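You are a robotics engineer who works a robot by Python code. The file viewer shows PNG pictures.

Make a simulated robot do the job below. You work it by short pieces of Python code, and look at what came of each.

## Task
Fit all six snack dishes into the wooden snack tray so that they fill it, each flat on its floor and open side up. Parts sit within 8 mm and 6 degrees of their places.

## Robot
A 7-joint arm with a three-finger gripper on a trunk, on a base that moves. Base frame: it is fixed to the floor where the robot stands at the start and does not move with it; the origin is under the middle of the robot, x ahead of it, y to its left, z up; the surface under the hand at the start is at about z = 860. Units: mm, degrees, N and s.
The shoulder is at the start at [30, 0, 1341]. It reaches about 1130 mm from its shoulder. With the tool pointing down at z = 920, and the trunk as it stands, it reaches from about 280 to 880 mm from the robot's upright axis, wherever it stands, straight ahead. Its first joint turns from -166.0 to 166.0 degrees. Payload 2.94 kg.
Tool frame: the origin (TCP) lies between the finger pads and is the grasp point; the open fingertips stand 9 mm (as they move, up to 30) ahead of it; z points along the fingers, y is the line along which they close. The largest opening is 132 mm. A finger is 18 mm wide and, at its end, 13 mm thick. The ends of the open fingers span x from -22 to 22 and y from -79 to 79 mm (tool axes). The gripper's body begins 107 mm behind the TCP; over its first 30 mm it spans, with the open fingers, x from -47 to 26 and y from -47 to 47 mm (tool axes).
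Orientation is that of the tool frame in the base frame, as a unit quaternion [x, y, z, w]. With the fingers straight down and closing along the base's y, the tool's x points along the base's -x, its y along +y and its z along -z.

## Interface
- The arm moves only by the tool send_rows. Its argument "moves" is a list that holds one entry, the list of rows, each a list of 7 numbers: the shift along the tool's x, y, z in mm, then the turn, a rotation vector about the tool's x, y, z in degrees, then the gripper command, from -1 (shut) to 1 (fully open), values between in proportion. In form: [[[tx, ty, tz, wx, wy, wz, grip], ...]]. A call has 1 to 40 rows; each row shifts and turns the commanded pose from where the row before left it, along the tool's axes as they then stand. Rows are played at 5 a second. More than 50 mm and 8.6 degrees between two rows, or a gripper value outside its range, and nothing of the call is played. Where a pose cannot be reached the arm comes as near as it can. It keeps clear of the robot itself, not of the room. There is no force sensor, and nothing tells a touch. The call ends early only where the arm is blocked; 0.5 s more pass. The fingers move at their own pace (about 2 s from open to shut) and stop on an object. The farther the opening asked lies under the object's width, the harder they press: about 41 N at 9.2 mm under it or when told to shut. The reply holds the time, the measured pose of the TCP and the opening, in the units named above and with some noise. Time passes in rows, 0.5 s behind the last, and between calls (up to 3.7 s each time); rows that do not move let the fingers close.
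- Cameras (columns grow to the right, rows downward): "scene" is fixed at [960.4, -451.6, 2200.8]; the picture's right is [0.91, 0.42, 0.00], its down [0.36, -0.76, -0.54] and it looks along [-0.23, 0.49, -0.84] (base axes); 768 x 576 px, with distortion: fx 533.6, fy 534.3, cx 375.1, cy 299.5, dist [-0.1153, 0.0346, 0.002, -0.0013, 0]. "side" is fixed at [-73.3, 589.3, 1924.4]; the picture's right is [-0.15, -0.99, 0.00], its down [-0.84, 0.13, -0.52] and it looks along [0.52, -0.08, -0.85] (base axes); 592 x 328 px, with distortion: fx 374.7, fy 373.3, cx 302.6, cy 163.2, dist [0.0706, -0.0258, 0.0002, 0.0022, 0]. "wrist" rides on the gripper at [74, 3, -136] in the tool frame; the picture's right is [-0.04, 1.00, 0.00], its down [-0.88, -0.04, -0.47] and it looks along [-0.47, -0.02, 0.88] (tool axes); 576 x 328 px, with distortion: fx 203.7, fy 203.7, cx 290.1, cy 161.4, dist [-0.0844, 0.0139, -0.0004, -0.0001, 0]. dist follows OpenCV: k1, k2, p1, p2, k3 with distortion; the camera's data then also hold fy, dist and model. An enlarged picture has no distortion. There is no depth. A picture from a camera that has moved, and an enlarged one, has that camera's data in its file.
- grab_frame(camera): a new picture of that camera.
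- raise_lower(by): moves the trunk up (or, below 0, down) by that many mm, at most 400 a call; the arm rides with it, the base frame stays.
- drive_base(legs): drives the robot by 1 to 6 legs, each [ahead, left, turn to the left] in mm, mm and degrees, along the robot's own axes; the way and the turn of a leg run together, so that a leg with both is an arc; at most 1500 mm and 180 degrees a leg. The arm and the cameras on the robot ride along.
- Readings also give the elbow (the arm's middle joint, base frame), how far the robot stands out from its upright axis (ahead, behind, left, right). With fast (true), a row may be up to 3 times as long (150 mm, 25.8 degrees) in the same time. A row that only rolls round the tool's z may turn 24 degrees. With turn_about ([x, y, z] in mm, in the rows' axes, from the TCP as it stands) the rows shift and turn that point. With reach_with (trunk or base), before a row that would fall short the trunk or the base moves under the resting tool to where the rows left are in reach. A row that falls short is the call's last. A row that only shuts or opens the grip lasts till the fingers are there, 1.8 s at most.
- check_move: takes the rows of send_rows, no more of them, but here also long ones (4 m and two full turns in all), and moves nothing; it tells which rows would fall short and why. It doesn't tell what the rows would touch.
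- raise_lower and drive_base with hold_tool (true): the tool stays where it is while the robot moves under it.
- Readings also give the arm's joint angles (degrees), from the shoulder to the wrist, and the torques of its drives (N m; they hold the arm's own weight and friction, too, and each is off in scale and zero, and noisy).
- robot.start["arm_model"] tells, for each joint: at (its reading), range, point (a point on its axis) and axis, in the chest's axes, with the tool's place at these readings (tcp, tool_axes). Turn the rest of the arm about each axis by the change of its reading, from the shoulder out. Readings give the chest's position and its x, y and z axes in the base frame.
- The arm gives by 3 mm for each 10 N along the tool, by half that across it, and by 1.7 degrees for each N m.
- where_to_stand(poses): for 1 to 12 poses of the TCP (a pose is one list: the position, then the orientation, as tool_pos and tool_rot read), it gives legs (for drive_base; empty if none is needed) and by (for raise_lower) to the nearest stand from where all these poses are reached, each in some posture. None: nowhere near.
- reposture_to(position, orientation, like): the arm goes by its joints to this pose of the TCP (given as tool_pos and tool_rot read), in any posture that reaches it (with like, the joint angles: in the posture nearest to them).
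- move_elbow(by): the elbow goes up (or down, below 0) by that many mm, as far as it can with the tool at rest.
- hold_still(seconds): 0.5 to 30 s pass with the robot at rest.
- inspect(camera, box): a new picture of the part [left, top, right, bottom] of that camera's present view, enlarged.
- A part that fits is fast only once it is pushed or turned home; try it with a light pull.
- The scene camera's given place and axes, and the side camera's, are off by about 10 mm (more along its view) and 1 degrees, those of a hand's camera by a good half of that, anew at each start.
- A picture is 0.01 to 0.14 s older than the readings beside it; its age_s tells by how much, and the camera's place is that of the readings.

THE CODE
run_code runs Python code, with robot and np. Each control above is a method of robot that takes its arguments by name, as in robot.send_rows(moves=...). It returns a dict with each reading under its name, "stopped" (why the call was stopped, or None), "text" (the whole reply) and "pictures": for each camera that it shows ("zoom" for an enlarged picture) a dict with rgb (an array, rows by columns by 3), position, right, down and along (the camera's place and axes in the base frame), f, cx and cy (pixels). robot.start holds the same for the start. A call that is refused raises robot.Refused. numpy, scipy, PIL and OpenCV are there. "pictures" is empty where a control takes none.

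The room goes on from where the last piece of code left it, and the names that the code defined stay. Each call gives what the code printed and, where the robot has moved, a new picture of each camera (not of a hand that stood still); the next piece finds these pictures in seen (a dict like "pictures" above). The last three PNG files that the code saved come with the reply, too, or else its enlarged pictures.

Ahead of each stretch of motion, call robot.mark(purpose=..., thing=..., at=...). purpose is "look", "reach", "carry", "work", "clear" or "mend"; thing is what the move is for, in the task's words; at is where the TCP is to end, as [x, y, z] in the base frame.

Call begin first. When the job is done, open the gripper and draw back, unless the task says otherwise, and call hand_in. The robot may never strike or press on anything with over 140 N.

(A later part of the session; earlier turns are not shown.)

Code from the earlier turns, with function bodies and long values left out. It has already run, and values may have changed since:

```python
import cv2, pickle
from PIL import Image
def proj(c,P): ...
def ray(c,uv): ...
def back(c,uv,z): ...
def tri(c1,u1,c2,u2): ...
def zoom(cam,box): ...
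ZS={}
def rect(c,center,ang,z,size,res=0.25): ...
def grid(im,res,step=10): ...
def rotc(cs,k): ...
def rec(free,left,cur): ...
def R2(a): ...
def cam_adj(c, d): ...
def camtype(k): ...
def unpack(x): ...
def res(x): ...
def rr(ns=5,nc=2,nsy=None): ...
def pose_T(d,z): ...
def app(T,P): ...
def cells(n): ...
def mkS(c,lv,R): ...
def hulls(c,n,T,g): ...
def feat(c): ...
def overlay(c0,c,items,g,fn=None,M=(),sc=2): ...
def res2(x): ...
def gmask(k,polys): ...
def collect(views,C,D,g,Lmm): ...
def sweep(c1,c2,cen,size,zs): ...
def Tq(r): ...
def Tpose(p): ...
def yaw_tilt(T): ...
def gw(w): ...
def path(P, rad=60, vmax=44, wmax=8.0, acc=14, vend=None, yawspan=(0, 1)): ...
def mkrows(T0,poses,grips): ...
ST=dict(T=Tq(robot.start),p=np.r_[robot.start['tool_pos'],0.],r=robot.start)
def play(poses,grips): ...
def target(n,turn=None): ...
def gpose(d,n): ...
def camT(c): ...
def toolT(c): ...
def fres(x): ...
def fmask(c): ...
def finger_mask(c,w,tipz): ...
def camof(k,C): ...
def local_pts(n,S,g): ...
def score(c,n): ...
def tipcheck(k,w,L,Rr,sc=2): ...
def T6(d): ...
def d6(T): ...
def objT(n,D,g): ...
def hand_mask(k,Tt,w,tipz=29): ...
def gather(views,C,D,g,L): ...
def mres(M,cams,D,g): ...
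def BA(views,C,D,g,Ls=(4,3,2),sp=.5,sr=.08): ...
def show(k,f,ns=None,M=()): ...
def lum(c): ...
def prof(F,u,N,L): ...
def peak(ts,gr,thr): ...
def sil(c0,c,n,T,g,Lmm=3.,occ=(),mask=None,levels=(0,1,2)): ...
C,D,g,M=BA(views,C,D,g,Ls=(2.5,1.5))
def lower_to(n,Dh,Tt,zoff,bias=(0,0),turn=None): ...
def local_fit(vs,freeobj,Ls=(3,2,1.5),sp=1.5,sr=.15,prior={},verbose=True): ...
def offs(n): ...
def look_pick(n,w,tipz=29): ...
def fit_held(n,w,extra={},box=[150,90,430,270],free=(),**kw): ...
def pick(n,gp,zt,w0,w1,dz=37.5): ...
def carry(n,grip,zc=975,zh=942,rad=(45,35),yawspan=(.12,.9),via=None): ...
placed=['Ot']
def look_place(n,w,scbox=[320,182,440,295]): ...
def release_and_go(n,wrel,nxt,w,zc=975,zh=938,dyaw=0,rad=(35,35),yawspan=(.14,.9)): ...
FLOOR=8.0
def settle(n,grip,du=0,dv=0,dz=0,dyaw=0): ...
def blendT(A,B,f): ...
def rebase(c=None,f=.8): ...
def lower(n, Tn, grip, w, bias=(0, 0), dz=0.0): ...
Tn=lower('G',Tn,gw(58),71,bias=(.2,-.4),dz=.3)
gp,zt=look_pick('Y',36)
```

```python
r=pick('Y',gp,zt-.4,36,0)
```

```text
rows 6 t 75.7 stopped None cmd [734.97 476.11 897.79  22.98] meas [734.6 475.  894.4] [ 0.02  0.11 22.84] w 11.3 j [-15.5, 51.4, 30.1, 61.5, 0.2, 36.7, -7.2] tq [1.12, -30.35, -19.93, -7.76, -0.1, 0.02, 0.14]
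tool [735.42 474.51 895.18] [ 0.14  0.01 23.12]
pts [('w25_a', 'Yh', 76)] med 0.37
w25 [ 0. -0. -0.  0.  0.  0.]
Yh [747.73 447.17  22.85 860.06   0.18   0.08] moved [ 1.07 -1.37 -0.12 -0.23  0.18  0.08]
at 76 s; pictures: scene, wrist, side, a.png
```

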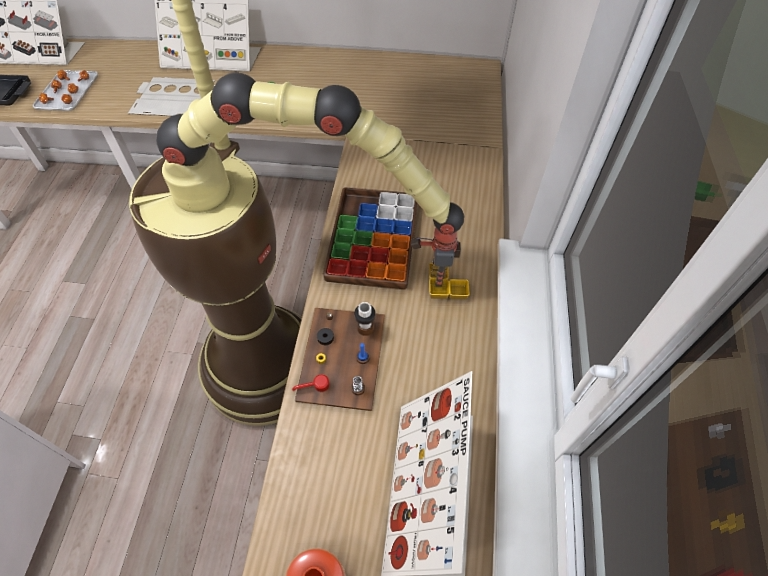

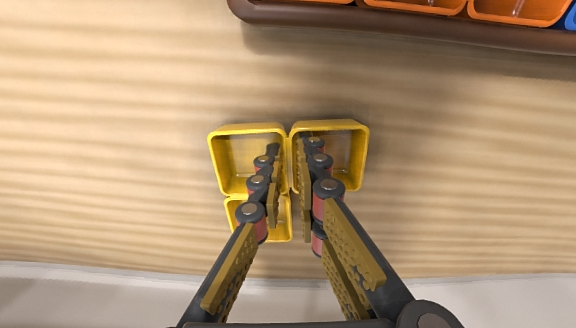

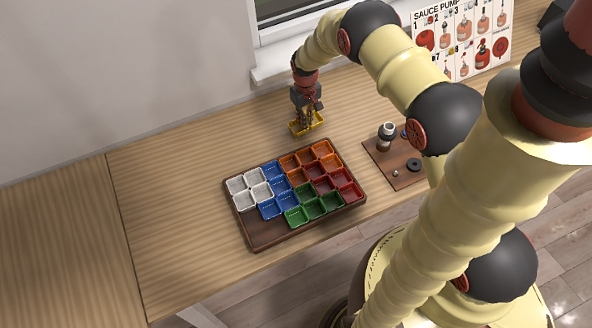

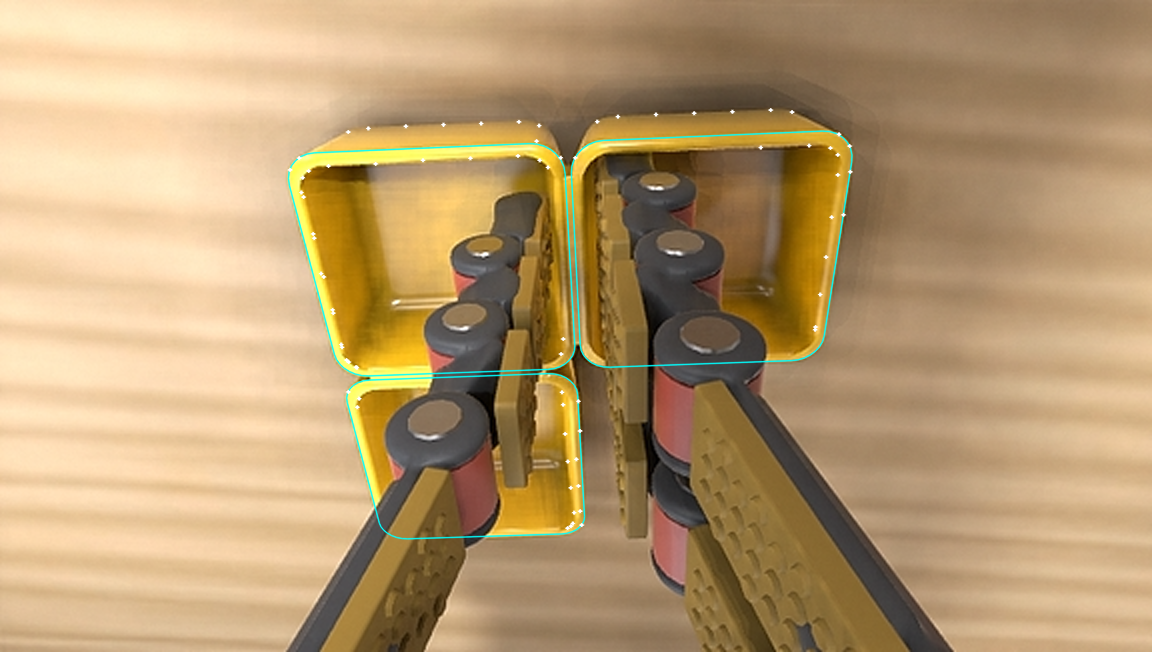

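```python
rebase()
r=carry('Y',-1,zc=978,zh=941,yawspan=(.12,.88))
Tn=look_place('Y',11.3)
```

```text
now [735.33 474.83 895.7   23.02] [0.06 0.03] camera says [735.42 474.51 895.18] [ 0.14  0.01 23.12]
rows 18 t 79.8 stopped None cmd [375.41 676.27 941.   -72.06] meas [375.3 675.5 939.4] [  0.     0.   -72.18] w 11.3 j [-51.8, 24.4, 44.4, 92.2, -0.4, 18.8, 124.5] tq [0.48, -22.7, -16.95, -4.8, -0.17, -0.32, 0.16]
pts [('w26_a', 'Yh', 71), ('w26_a', 'T', 30), ('w26_a', 'Wt', 60), ('w26_a', 'Bt', 17), ('w26_a', 'Gt', 9), ('w26_b', 'Yh', 55), ('w26_b', 'T', 59), ('w26_c', 'Yh', 56), ('w26_c', 'T', 60), ('sc26_s', 'Yh', 72), ('sc26_s', 'T', 187), ('sc26_s', 'Ot', 140), ('sc26_s', 'Wt', 61), ('sc26_s', 'Rt', 112), ('sc26_s', 'Bt', 76), ('sc26_s', 'Gt', 102)] med 0.45
w26 [ 0.6  -0.39 -0.71 -0.01  0.15  0.05]
Yh [348.29 665.64 -72.2  903.86  -0.1    0.11] moved [ 0.85  0.95 -0.02  0.07 -0.23  0.19]
T [478.16 550.95  17.72] moved [ 0.13 -0.07  0.04]
Ot [573.16 549.52 197.68] moved [-0.02  0.03 -0.01]
Wt [479.57 647.55  17.65] moved [-0.02  0.3  -0.14]
Rt [420.54 437.08 -72.15] moved [-0.05 -0.11 -0.01]
Bt [440.83 572.13  17.61] moved [-0.06 -0.04 -0.05]
Gt [384.58 553.93 -72.38] moved [-0.08  0.41  0.05]
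Ot off its place (u,v) [ 0.2  -0.32] turn -0.03
Wt off its place (u,v) [0.83 1.72] turn -0.06
Rt off its place (u,v) [ 0.35 -0.97] turn 0.13
Bt off its place (u,v) [0.86 1.51] turn -0.1
Gt off its place (u,v) [1.49 1.35] turn -0.1
Yh off its place (u,v) [ 1.05 -0.92] turn 0.08 height 35.16 tilt [-0.1   0.11]
now [375.68 674.98 939.31 -72.02] [ 0.04 -0.06] camera says [375.75 674.66 938.88] [  0.09  -0.14 -71.91]
at 80 s; pictures: scene, wrist, side, a.png, b.png
```

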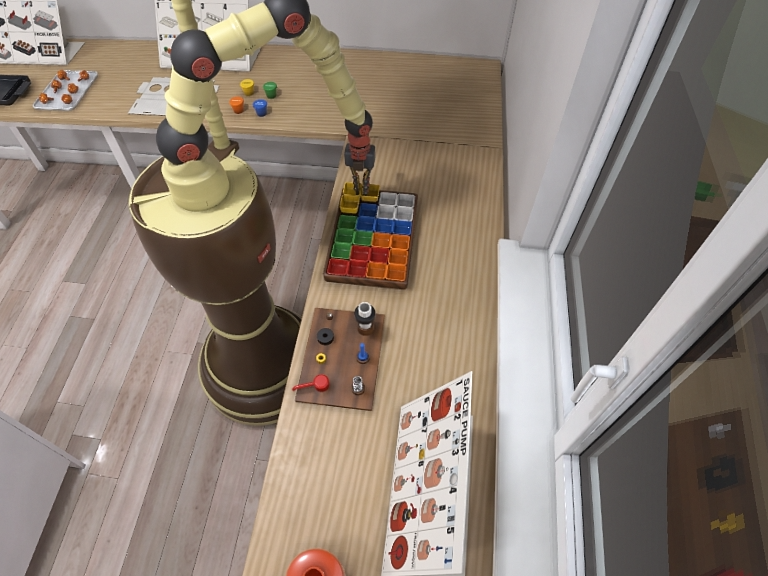

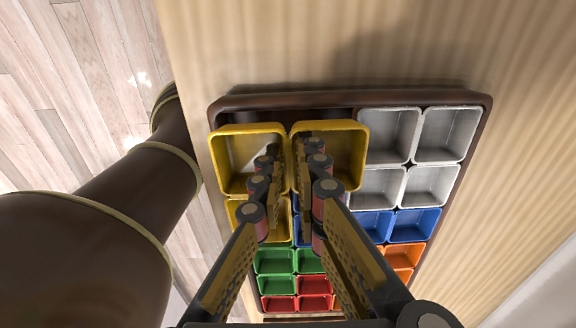

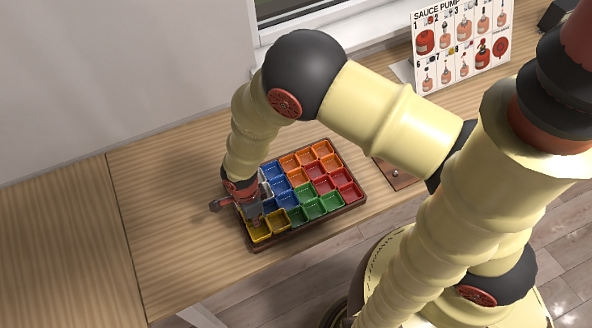

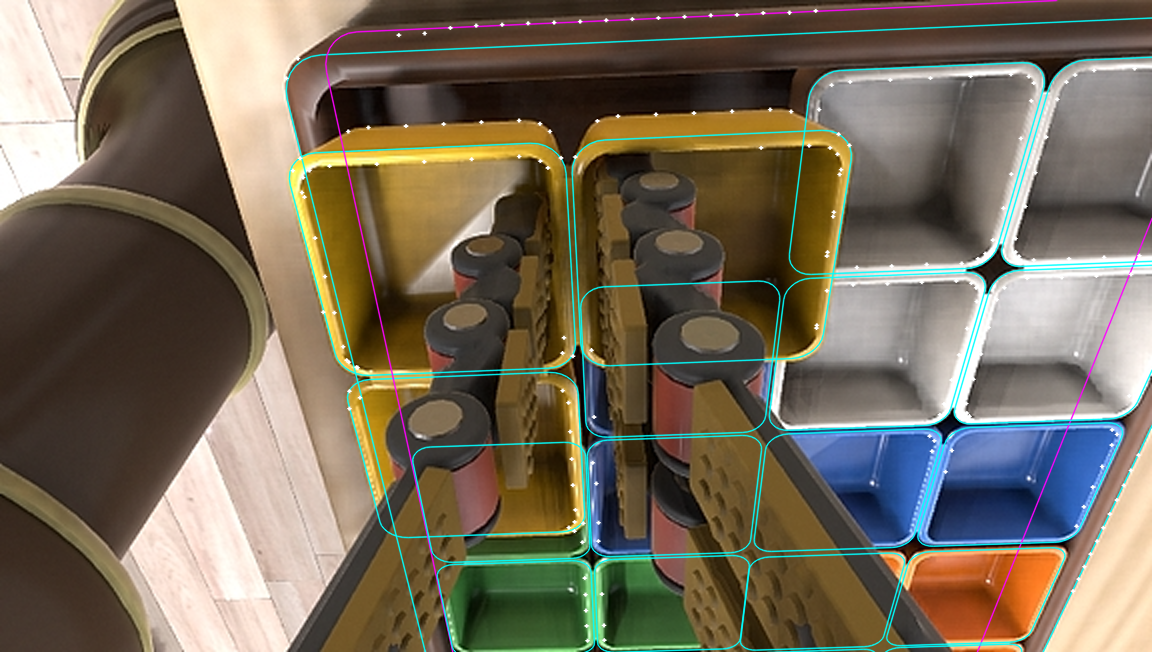

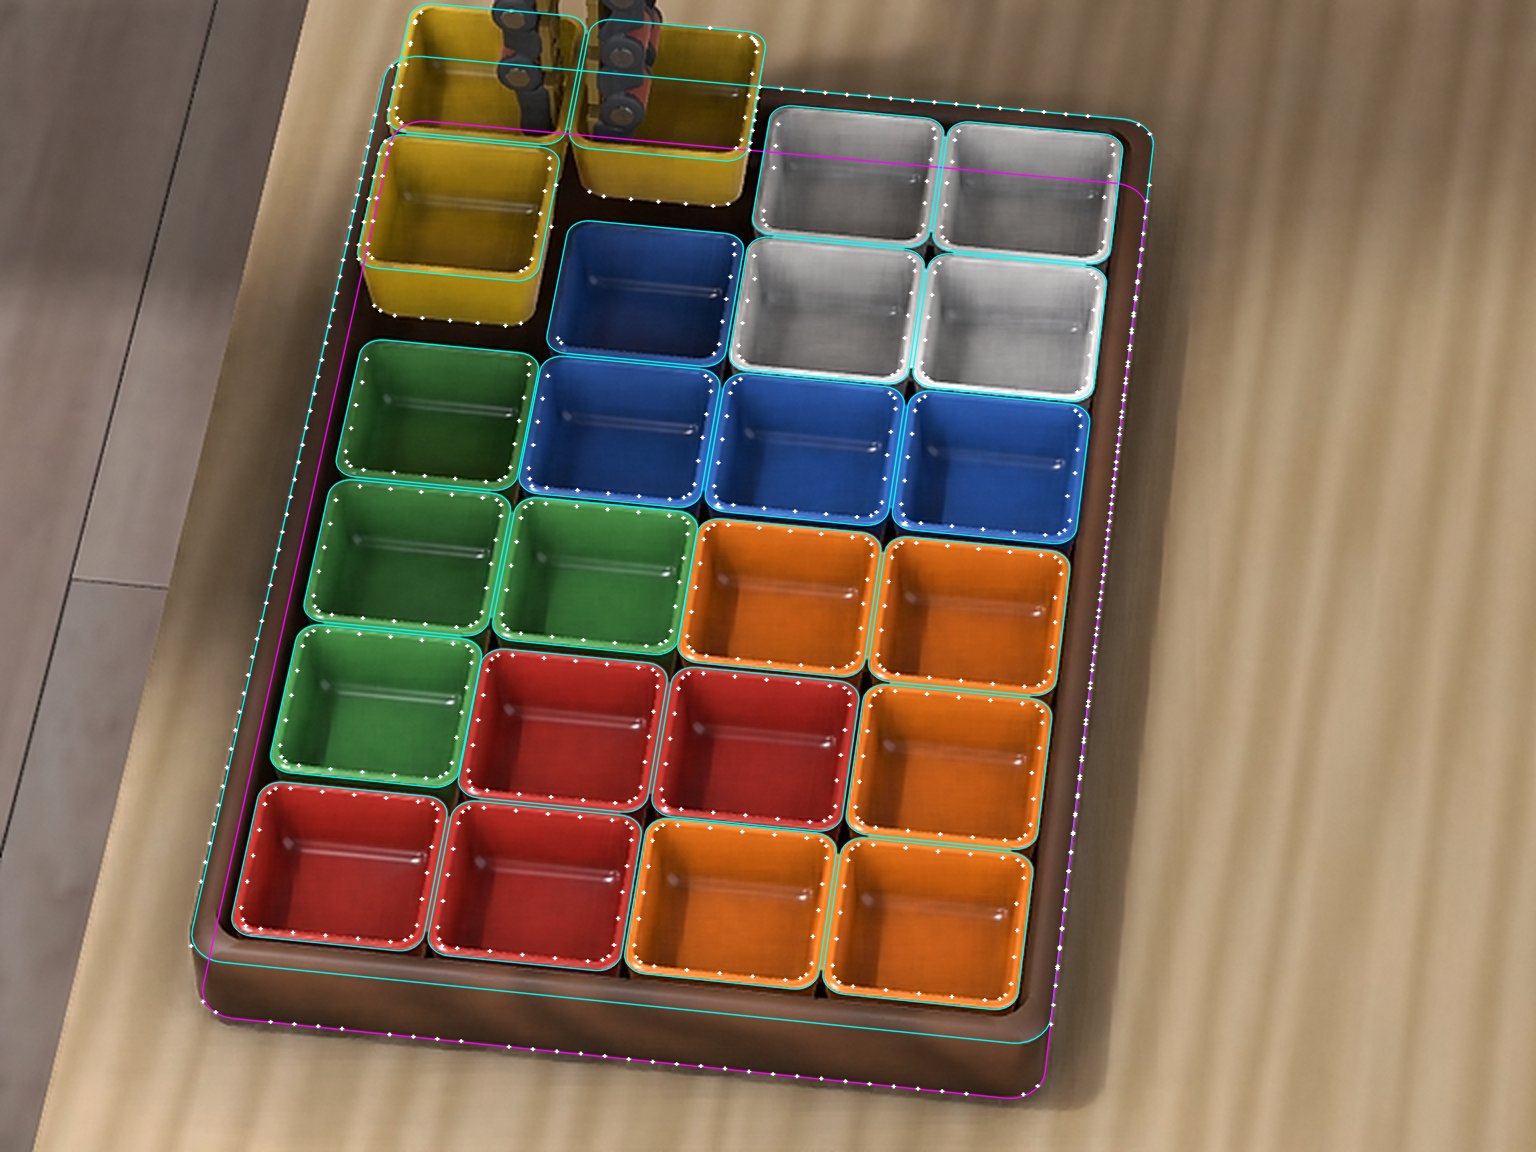

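```python
Tn=lower('Y',Tn,-1,11.3,bias=(.1,.8),dz=0)
```

```text
to [374.34 675.99 903.83 -71.99]
rows 7 t 81.4 stopped None cmd [374.34 675.99 903.83 -71.99] meas [375.2 675.7 904.4] [ -0.03  -0.16 -72.18] w 11.3 j [-52.0, 28.4, 45.4, 89.6, -0.4, 16.4, 124.8] tq [0.63, -23.17, -16.55, -4.82, -0.05, -0.34, 0.04]
pts [('w27_a', 'Yh', 62), ('w27_a', 'T', 16), ('w27_a', 'Wt', 55), ('w27_a', 'Bt', 6), ('w27_a', 'Gt', 8), ('w27_b', 'Yh', 56), ('w27_b', 'T', 46), ('w27_b', 'Wt', 30), ('w27_c', 'Yh', 54), ('w27_c', 'T', 54), ('w27_c', 'Wt', 35), ('sc27_s', 'Yh', 63), ('sc27_s', 'T', 192), ('sc27_s', 'Ot', 140), ('sc27_s', 'Wt', 63), ('sc27_s', 'Rt', 112), ('sc27_s', 'Bt', 80), ('sc27_s', 'Gt', 103)] med 0.47
w27 [ 1.45  0.73 -1.98 -0.08 -0.03  0.08]
Yh [347.29 666.81 -72.14 870.51   0.06  -0.24] moved [ 0.47 -0.64 -0.03  1.96  0.16 -0.35]
T [478.19 550.94  17.71] moved [ 0.04 -0.01 -0.  ]
Ot [573.16 549.52 197.69] moved [-0.    0.01  0.  ]
Wt [479.49 647.6   17.72] moved [-0.08  0.06  0.07]
Rt [420.53 437.06 -72.14] moved [-0.   -0.02  0.01]
Bt [440.85 571.79  17.7 ] moved [ 0.02 -0.34  0.09]
Gt [384.5  553.23 -72.2 ] moved [-0.08 -0.7   0.18]
Ot off its place (u,v) [ 0.18 -0.29] turn -0.02
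Wt off its place (u,v) [0.7  1.86] turn 0.01
Rt off its place (u,v) [ 0.33 -0.97] turn 0.14
Bt off its place (u,v) [0.71 1.27] turn -0.01
Gt off its place (u,v) [1.36 0.76] turn 0.09
Yh off its place (u,v) [0.43 0.53] turn 0.15 height 1.81 tilt [ 0.06 -0.24]
now [374.28 676.4  903.63 -71.95] [ 0.03 -0.09] camera says [374.26 676.5  903.57] [  0.09  -0.14 -71.82]
at 81 s; pictures: scene, wrist, side, a.png, b.png
```

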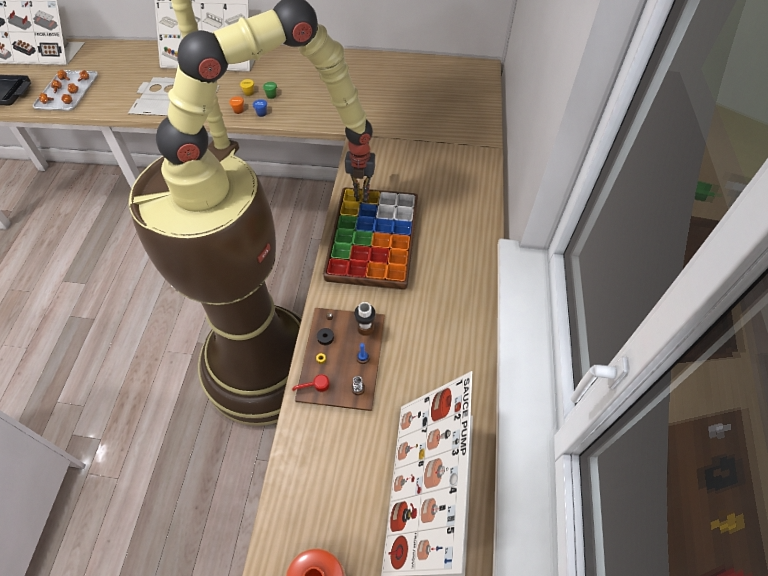

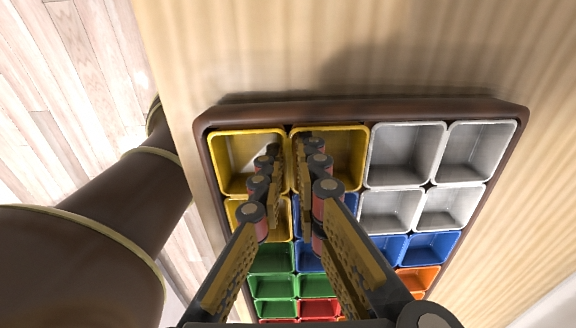

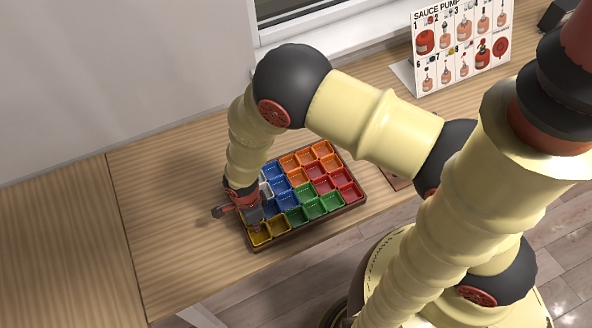

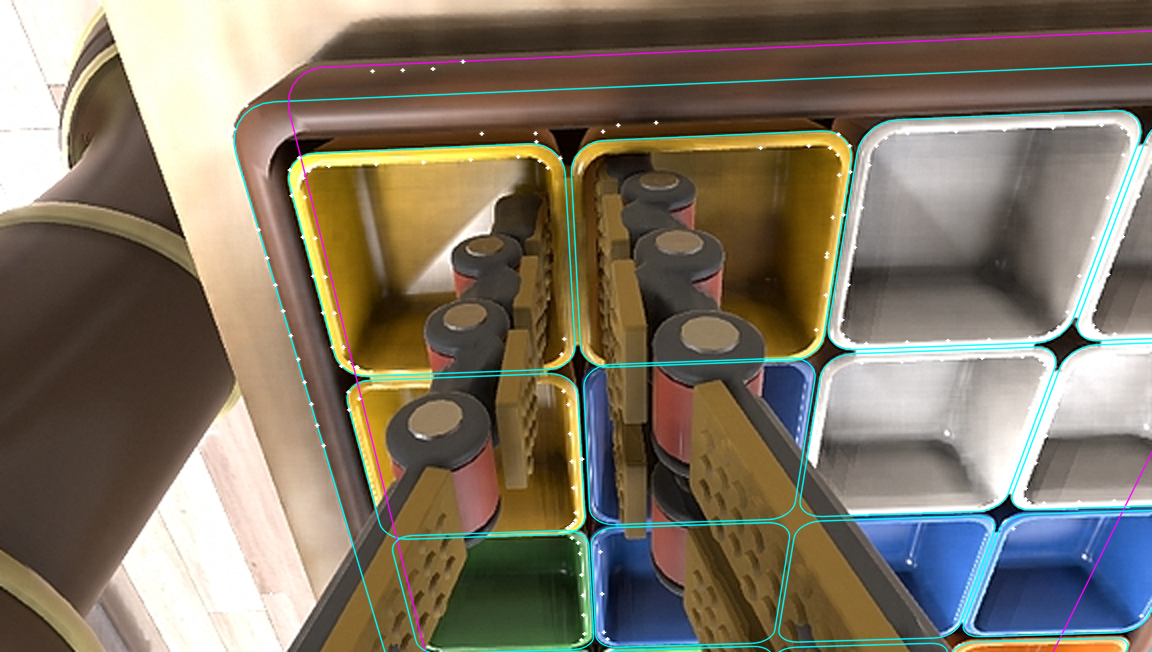

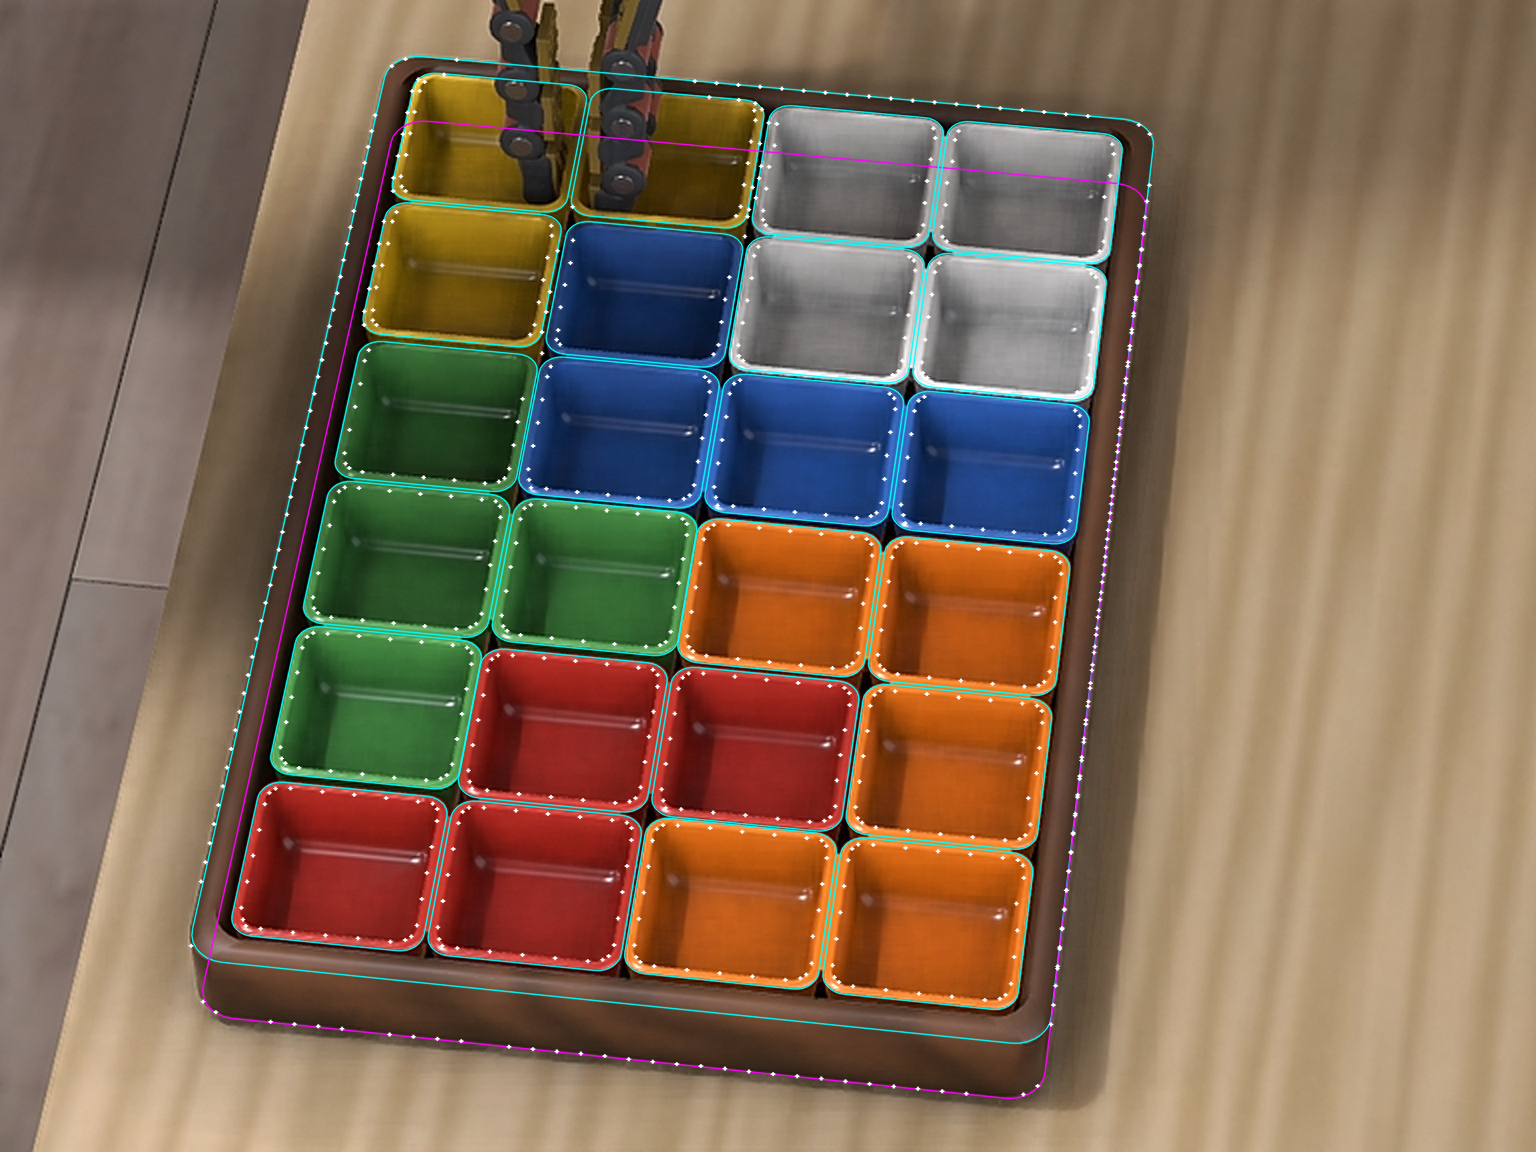

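```python
settle('Y',-1,0,.4,-1.7,-.1)
p0=ST['p'].copy();D['Yt']=D['Yh'][:3].copy();placed.append('Yt')
robot.mark(purpose='clear',thing='yellow snack dish',at=[p0[0],p0[1],1070])
play([p0],gw(36))
P=path([p0,(p0[0],p0[1],1070,p0[3])],acc=10)
r=play(P,np.where(P[:,2]>975,1,gw(36)))
```

```text
rows 1 t 81.9 stopped None cmd [374.16 676.78 901.93 -72.05] meas [375.1 676.6 902.7] [ -0.03  -0.16 -72.18] w 11.3 j [-52.0, 28.7, 45.4, 89.3, -0.4, 16.4, 124.7] tq [0.51, -23.19, -16.93, -4.9, -0.2, -0.17, 0.22]
rows 1 t 82.9 stopped None cmd [374.16 676.78 901.93 -72.05] meas [374.9 676.2 903. ] [  0.05   0.32 -72.02] w 35.7 j [-51.8, 28.5, 45.5, 89.5, 1.2, 16.1, 122.9] tq [1.03, -22.49, -16.32, -4.56, 0.0, -0.31, 0.1]
rows 8 t 85.0 stopped None cmd [ 374.16  676.78 1070.    -72.05] meas [ 375.1  678.  1071. ] [  0.3    0.36 -71.93] w 122.7 j [-51.9, 11.1, 38.6, 99.0, 0.0, 30.7, 124.3] tq [0.7, -19.92, -17.55, -6.68, 0.0, -0.26, 0.07]
at 85 s; pictures: scene, wrist, side
```

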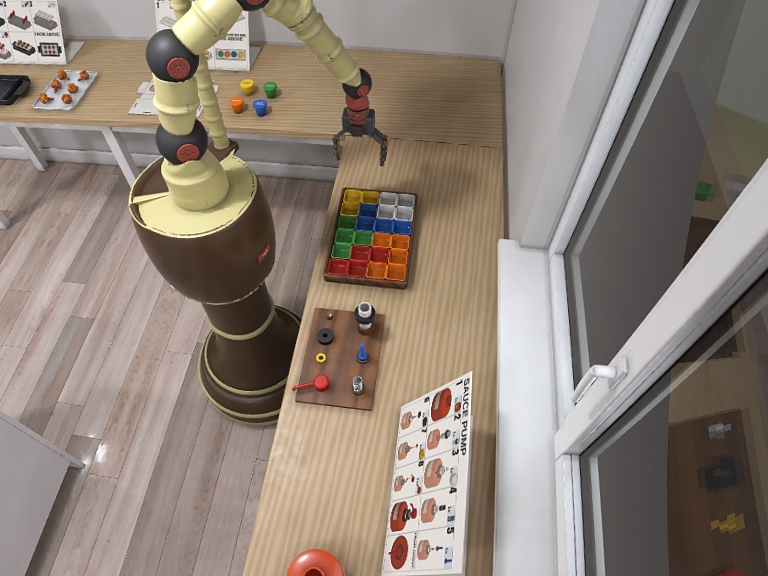

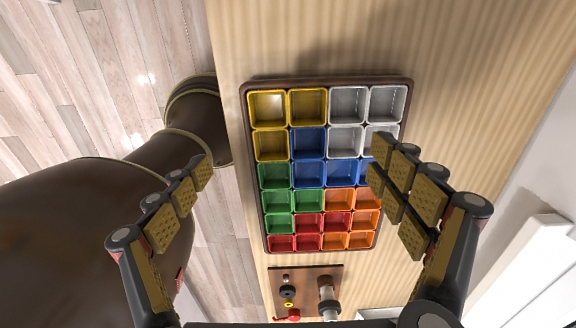

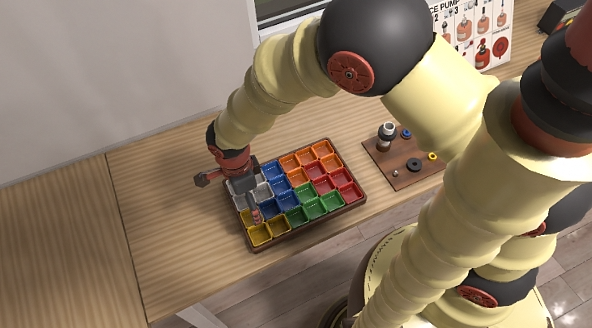

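```python
ZS['w30_a']=zoom('wrist',[200,60,460,290]);ZS['sc30_s']=zoom('scene',[315,180,435,295]);ZS['sd30_s']=zoom('side',[215,130,375,258])
T=toolT(ZS['w30_a'])
for k in('w30_a','sc30_s','sd30_s'): hand_mask(k,T,132,9)
for n in placed:
    if len(D[n])==3: D[n]=np.r_[D[n],g['zt']+FLOOR,0,0]
_g=gather
def gather(views,C,D,g,L):
    M=[]
    for k,ns in views.items():
        for n in ns:
            m=sil(ZS[k],camof(k,C),n[0],objT(n,D,g),g,L,mask=ZS[k].get('mask'),levels=(2,) if n.endswith('t') else (0,1,2))
            if m is not None and len(m)>4: M.append((k,n,m))
    return M
vs={k:['T']+placed for k in('w30_a','sc30_s','sd30_s')}
M=local_fit(vs,['T']+placed,Ls=(2.5,1.5,1.5),verbose=False,prior={'T':1})
print(D['T'])
for n in placed: offs(n)
for k,f in(('w30_a','a.png'),('sc30_s','b.png'),('sd30_s','c.png')): Image.fromarray(cv2.resize(ZS[k]['rgb'],None,fx=1.6,fy=1.6,interpolation=cv2.INTER_CUBIC)).save(f)
```

```text
[478.14 550.98  17.72]
Ot off its place (u,v) [ 0.32 -1.7 ] turn -0.04 height 1.63 tilt [0.07 0.02]
Wt off its place (u,v) [0.66 3.02] turn 0.06 height -1.75 tilt [-0.16 -0.01]
Rt off its place (u,v) [ 0.47 -1.46] turn 0.11 height 0.59 tilt [ 0.05 -0.02]
Bt off its place (u,v) [0.64 1.65] turn 0.14 height -0.33 tilt [-0.2 -0. ]
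Gt off its place (u,v) [1.42 0.54] turn 0.12 height 0.47 tilt [0.04 0.16]
Yt off its place (u,v) [ 0.4  -0.15] turn 0.4 height 0.09 tilt [-0.01 -0.39]
at 85 s; pictures: a.png, b.png, c.png
```

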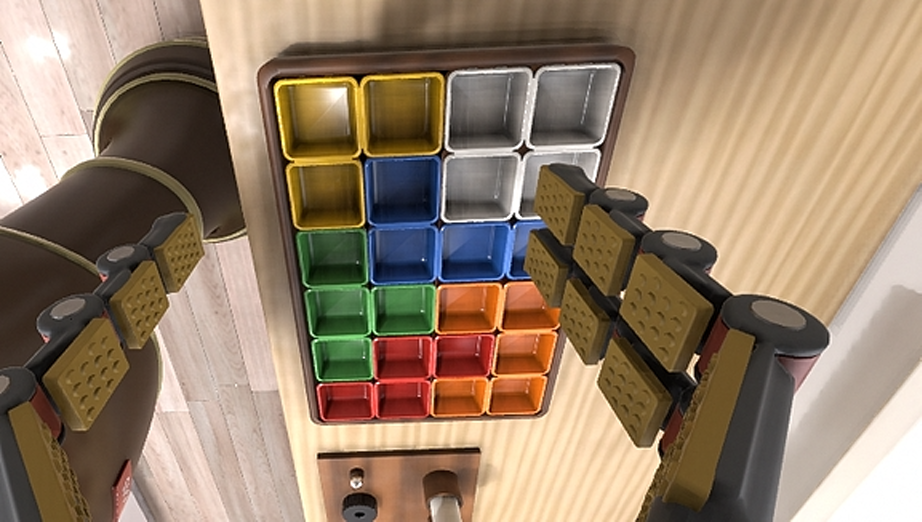

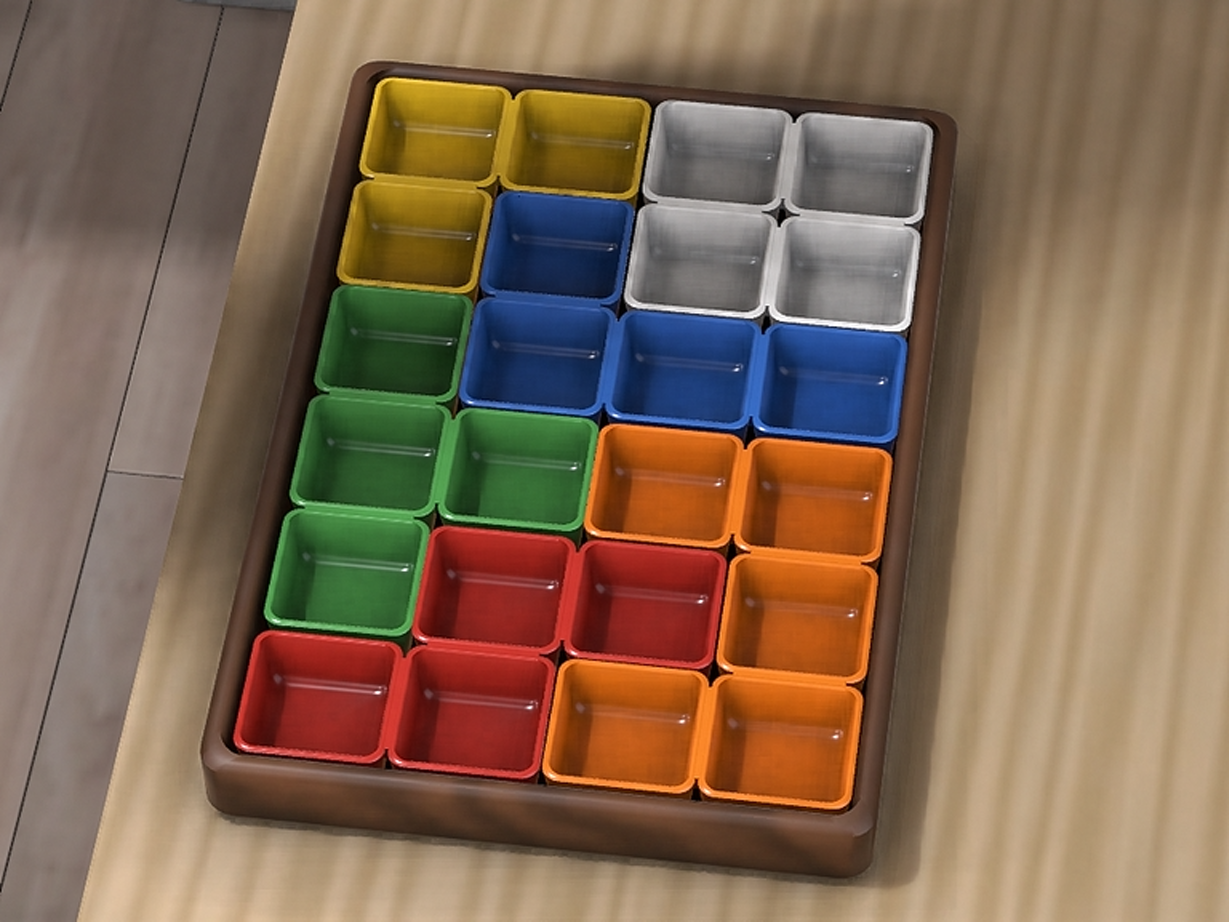

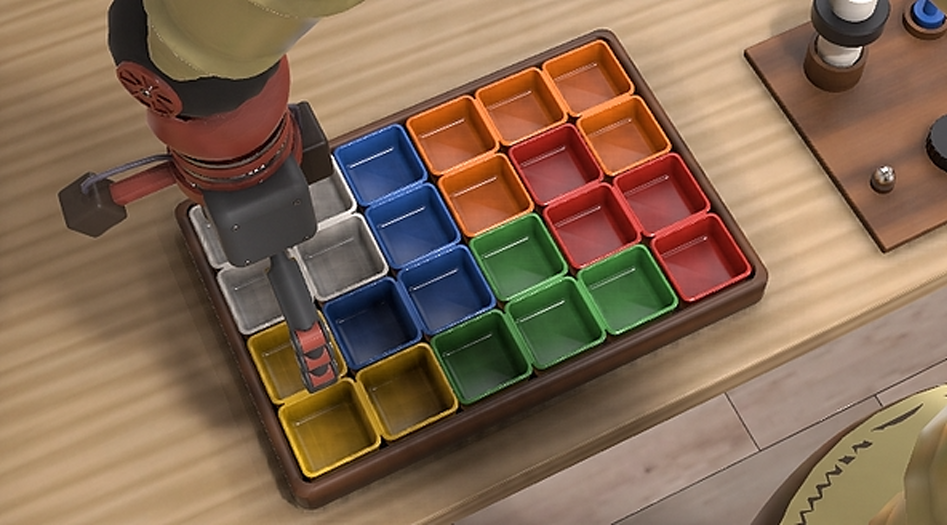

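Request:
hand_in()

```text
Handed in.
```

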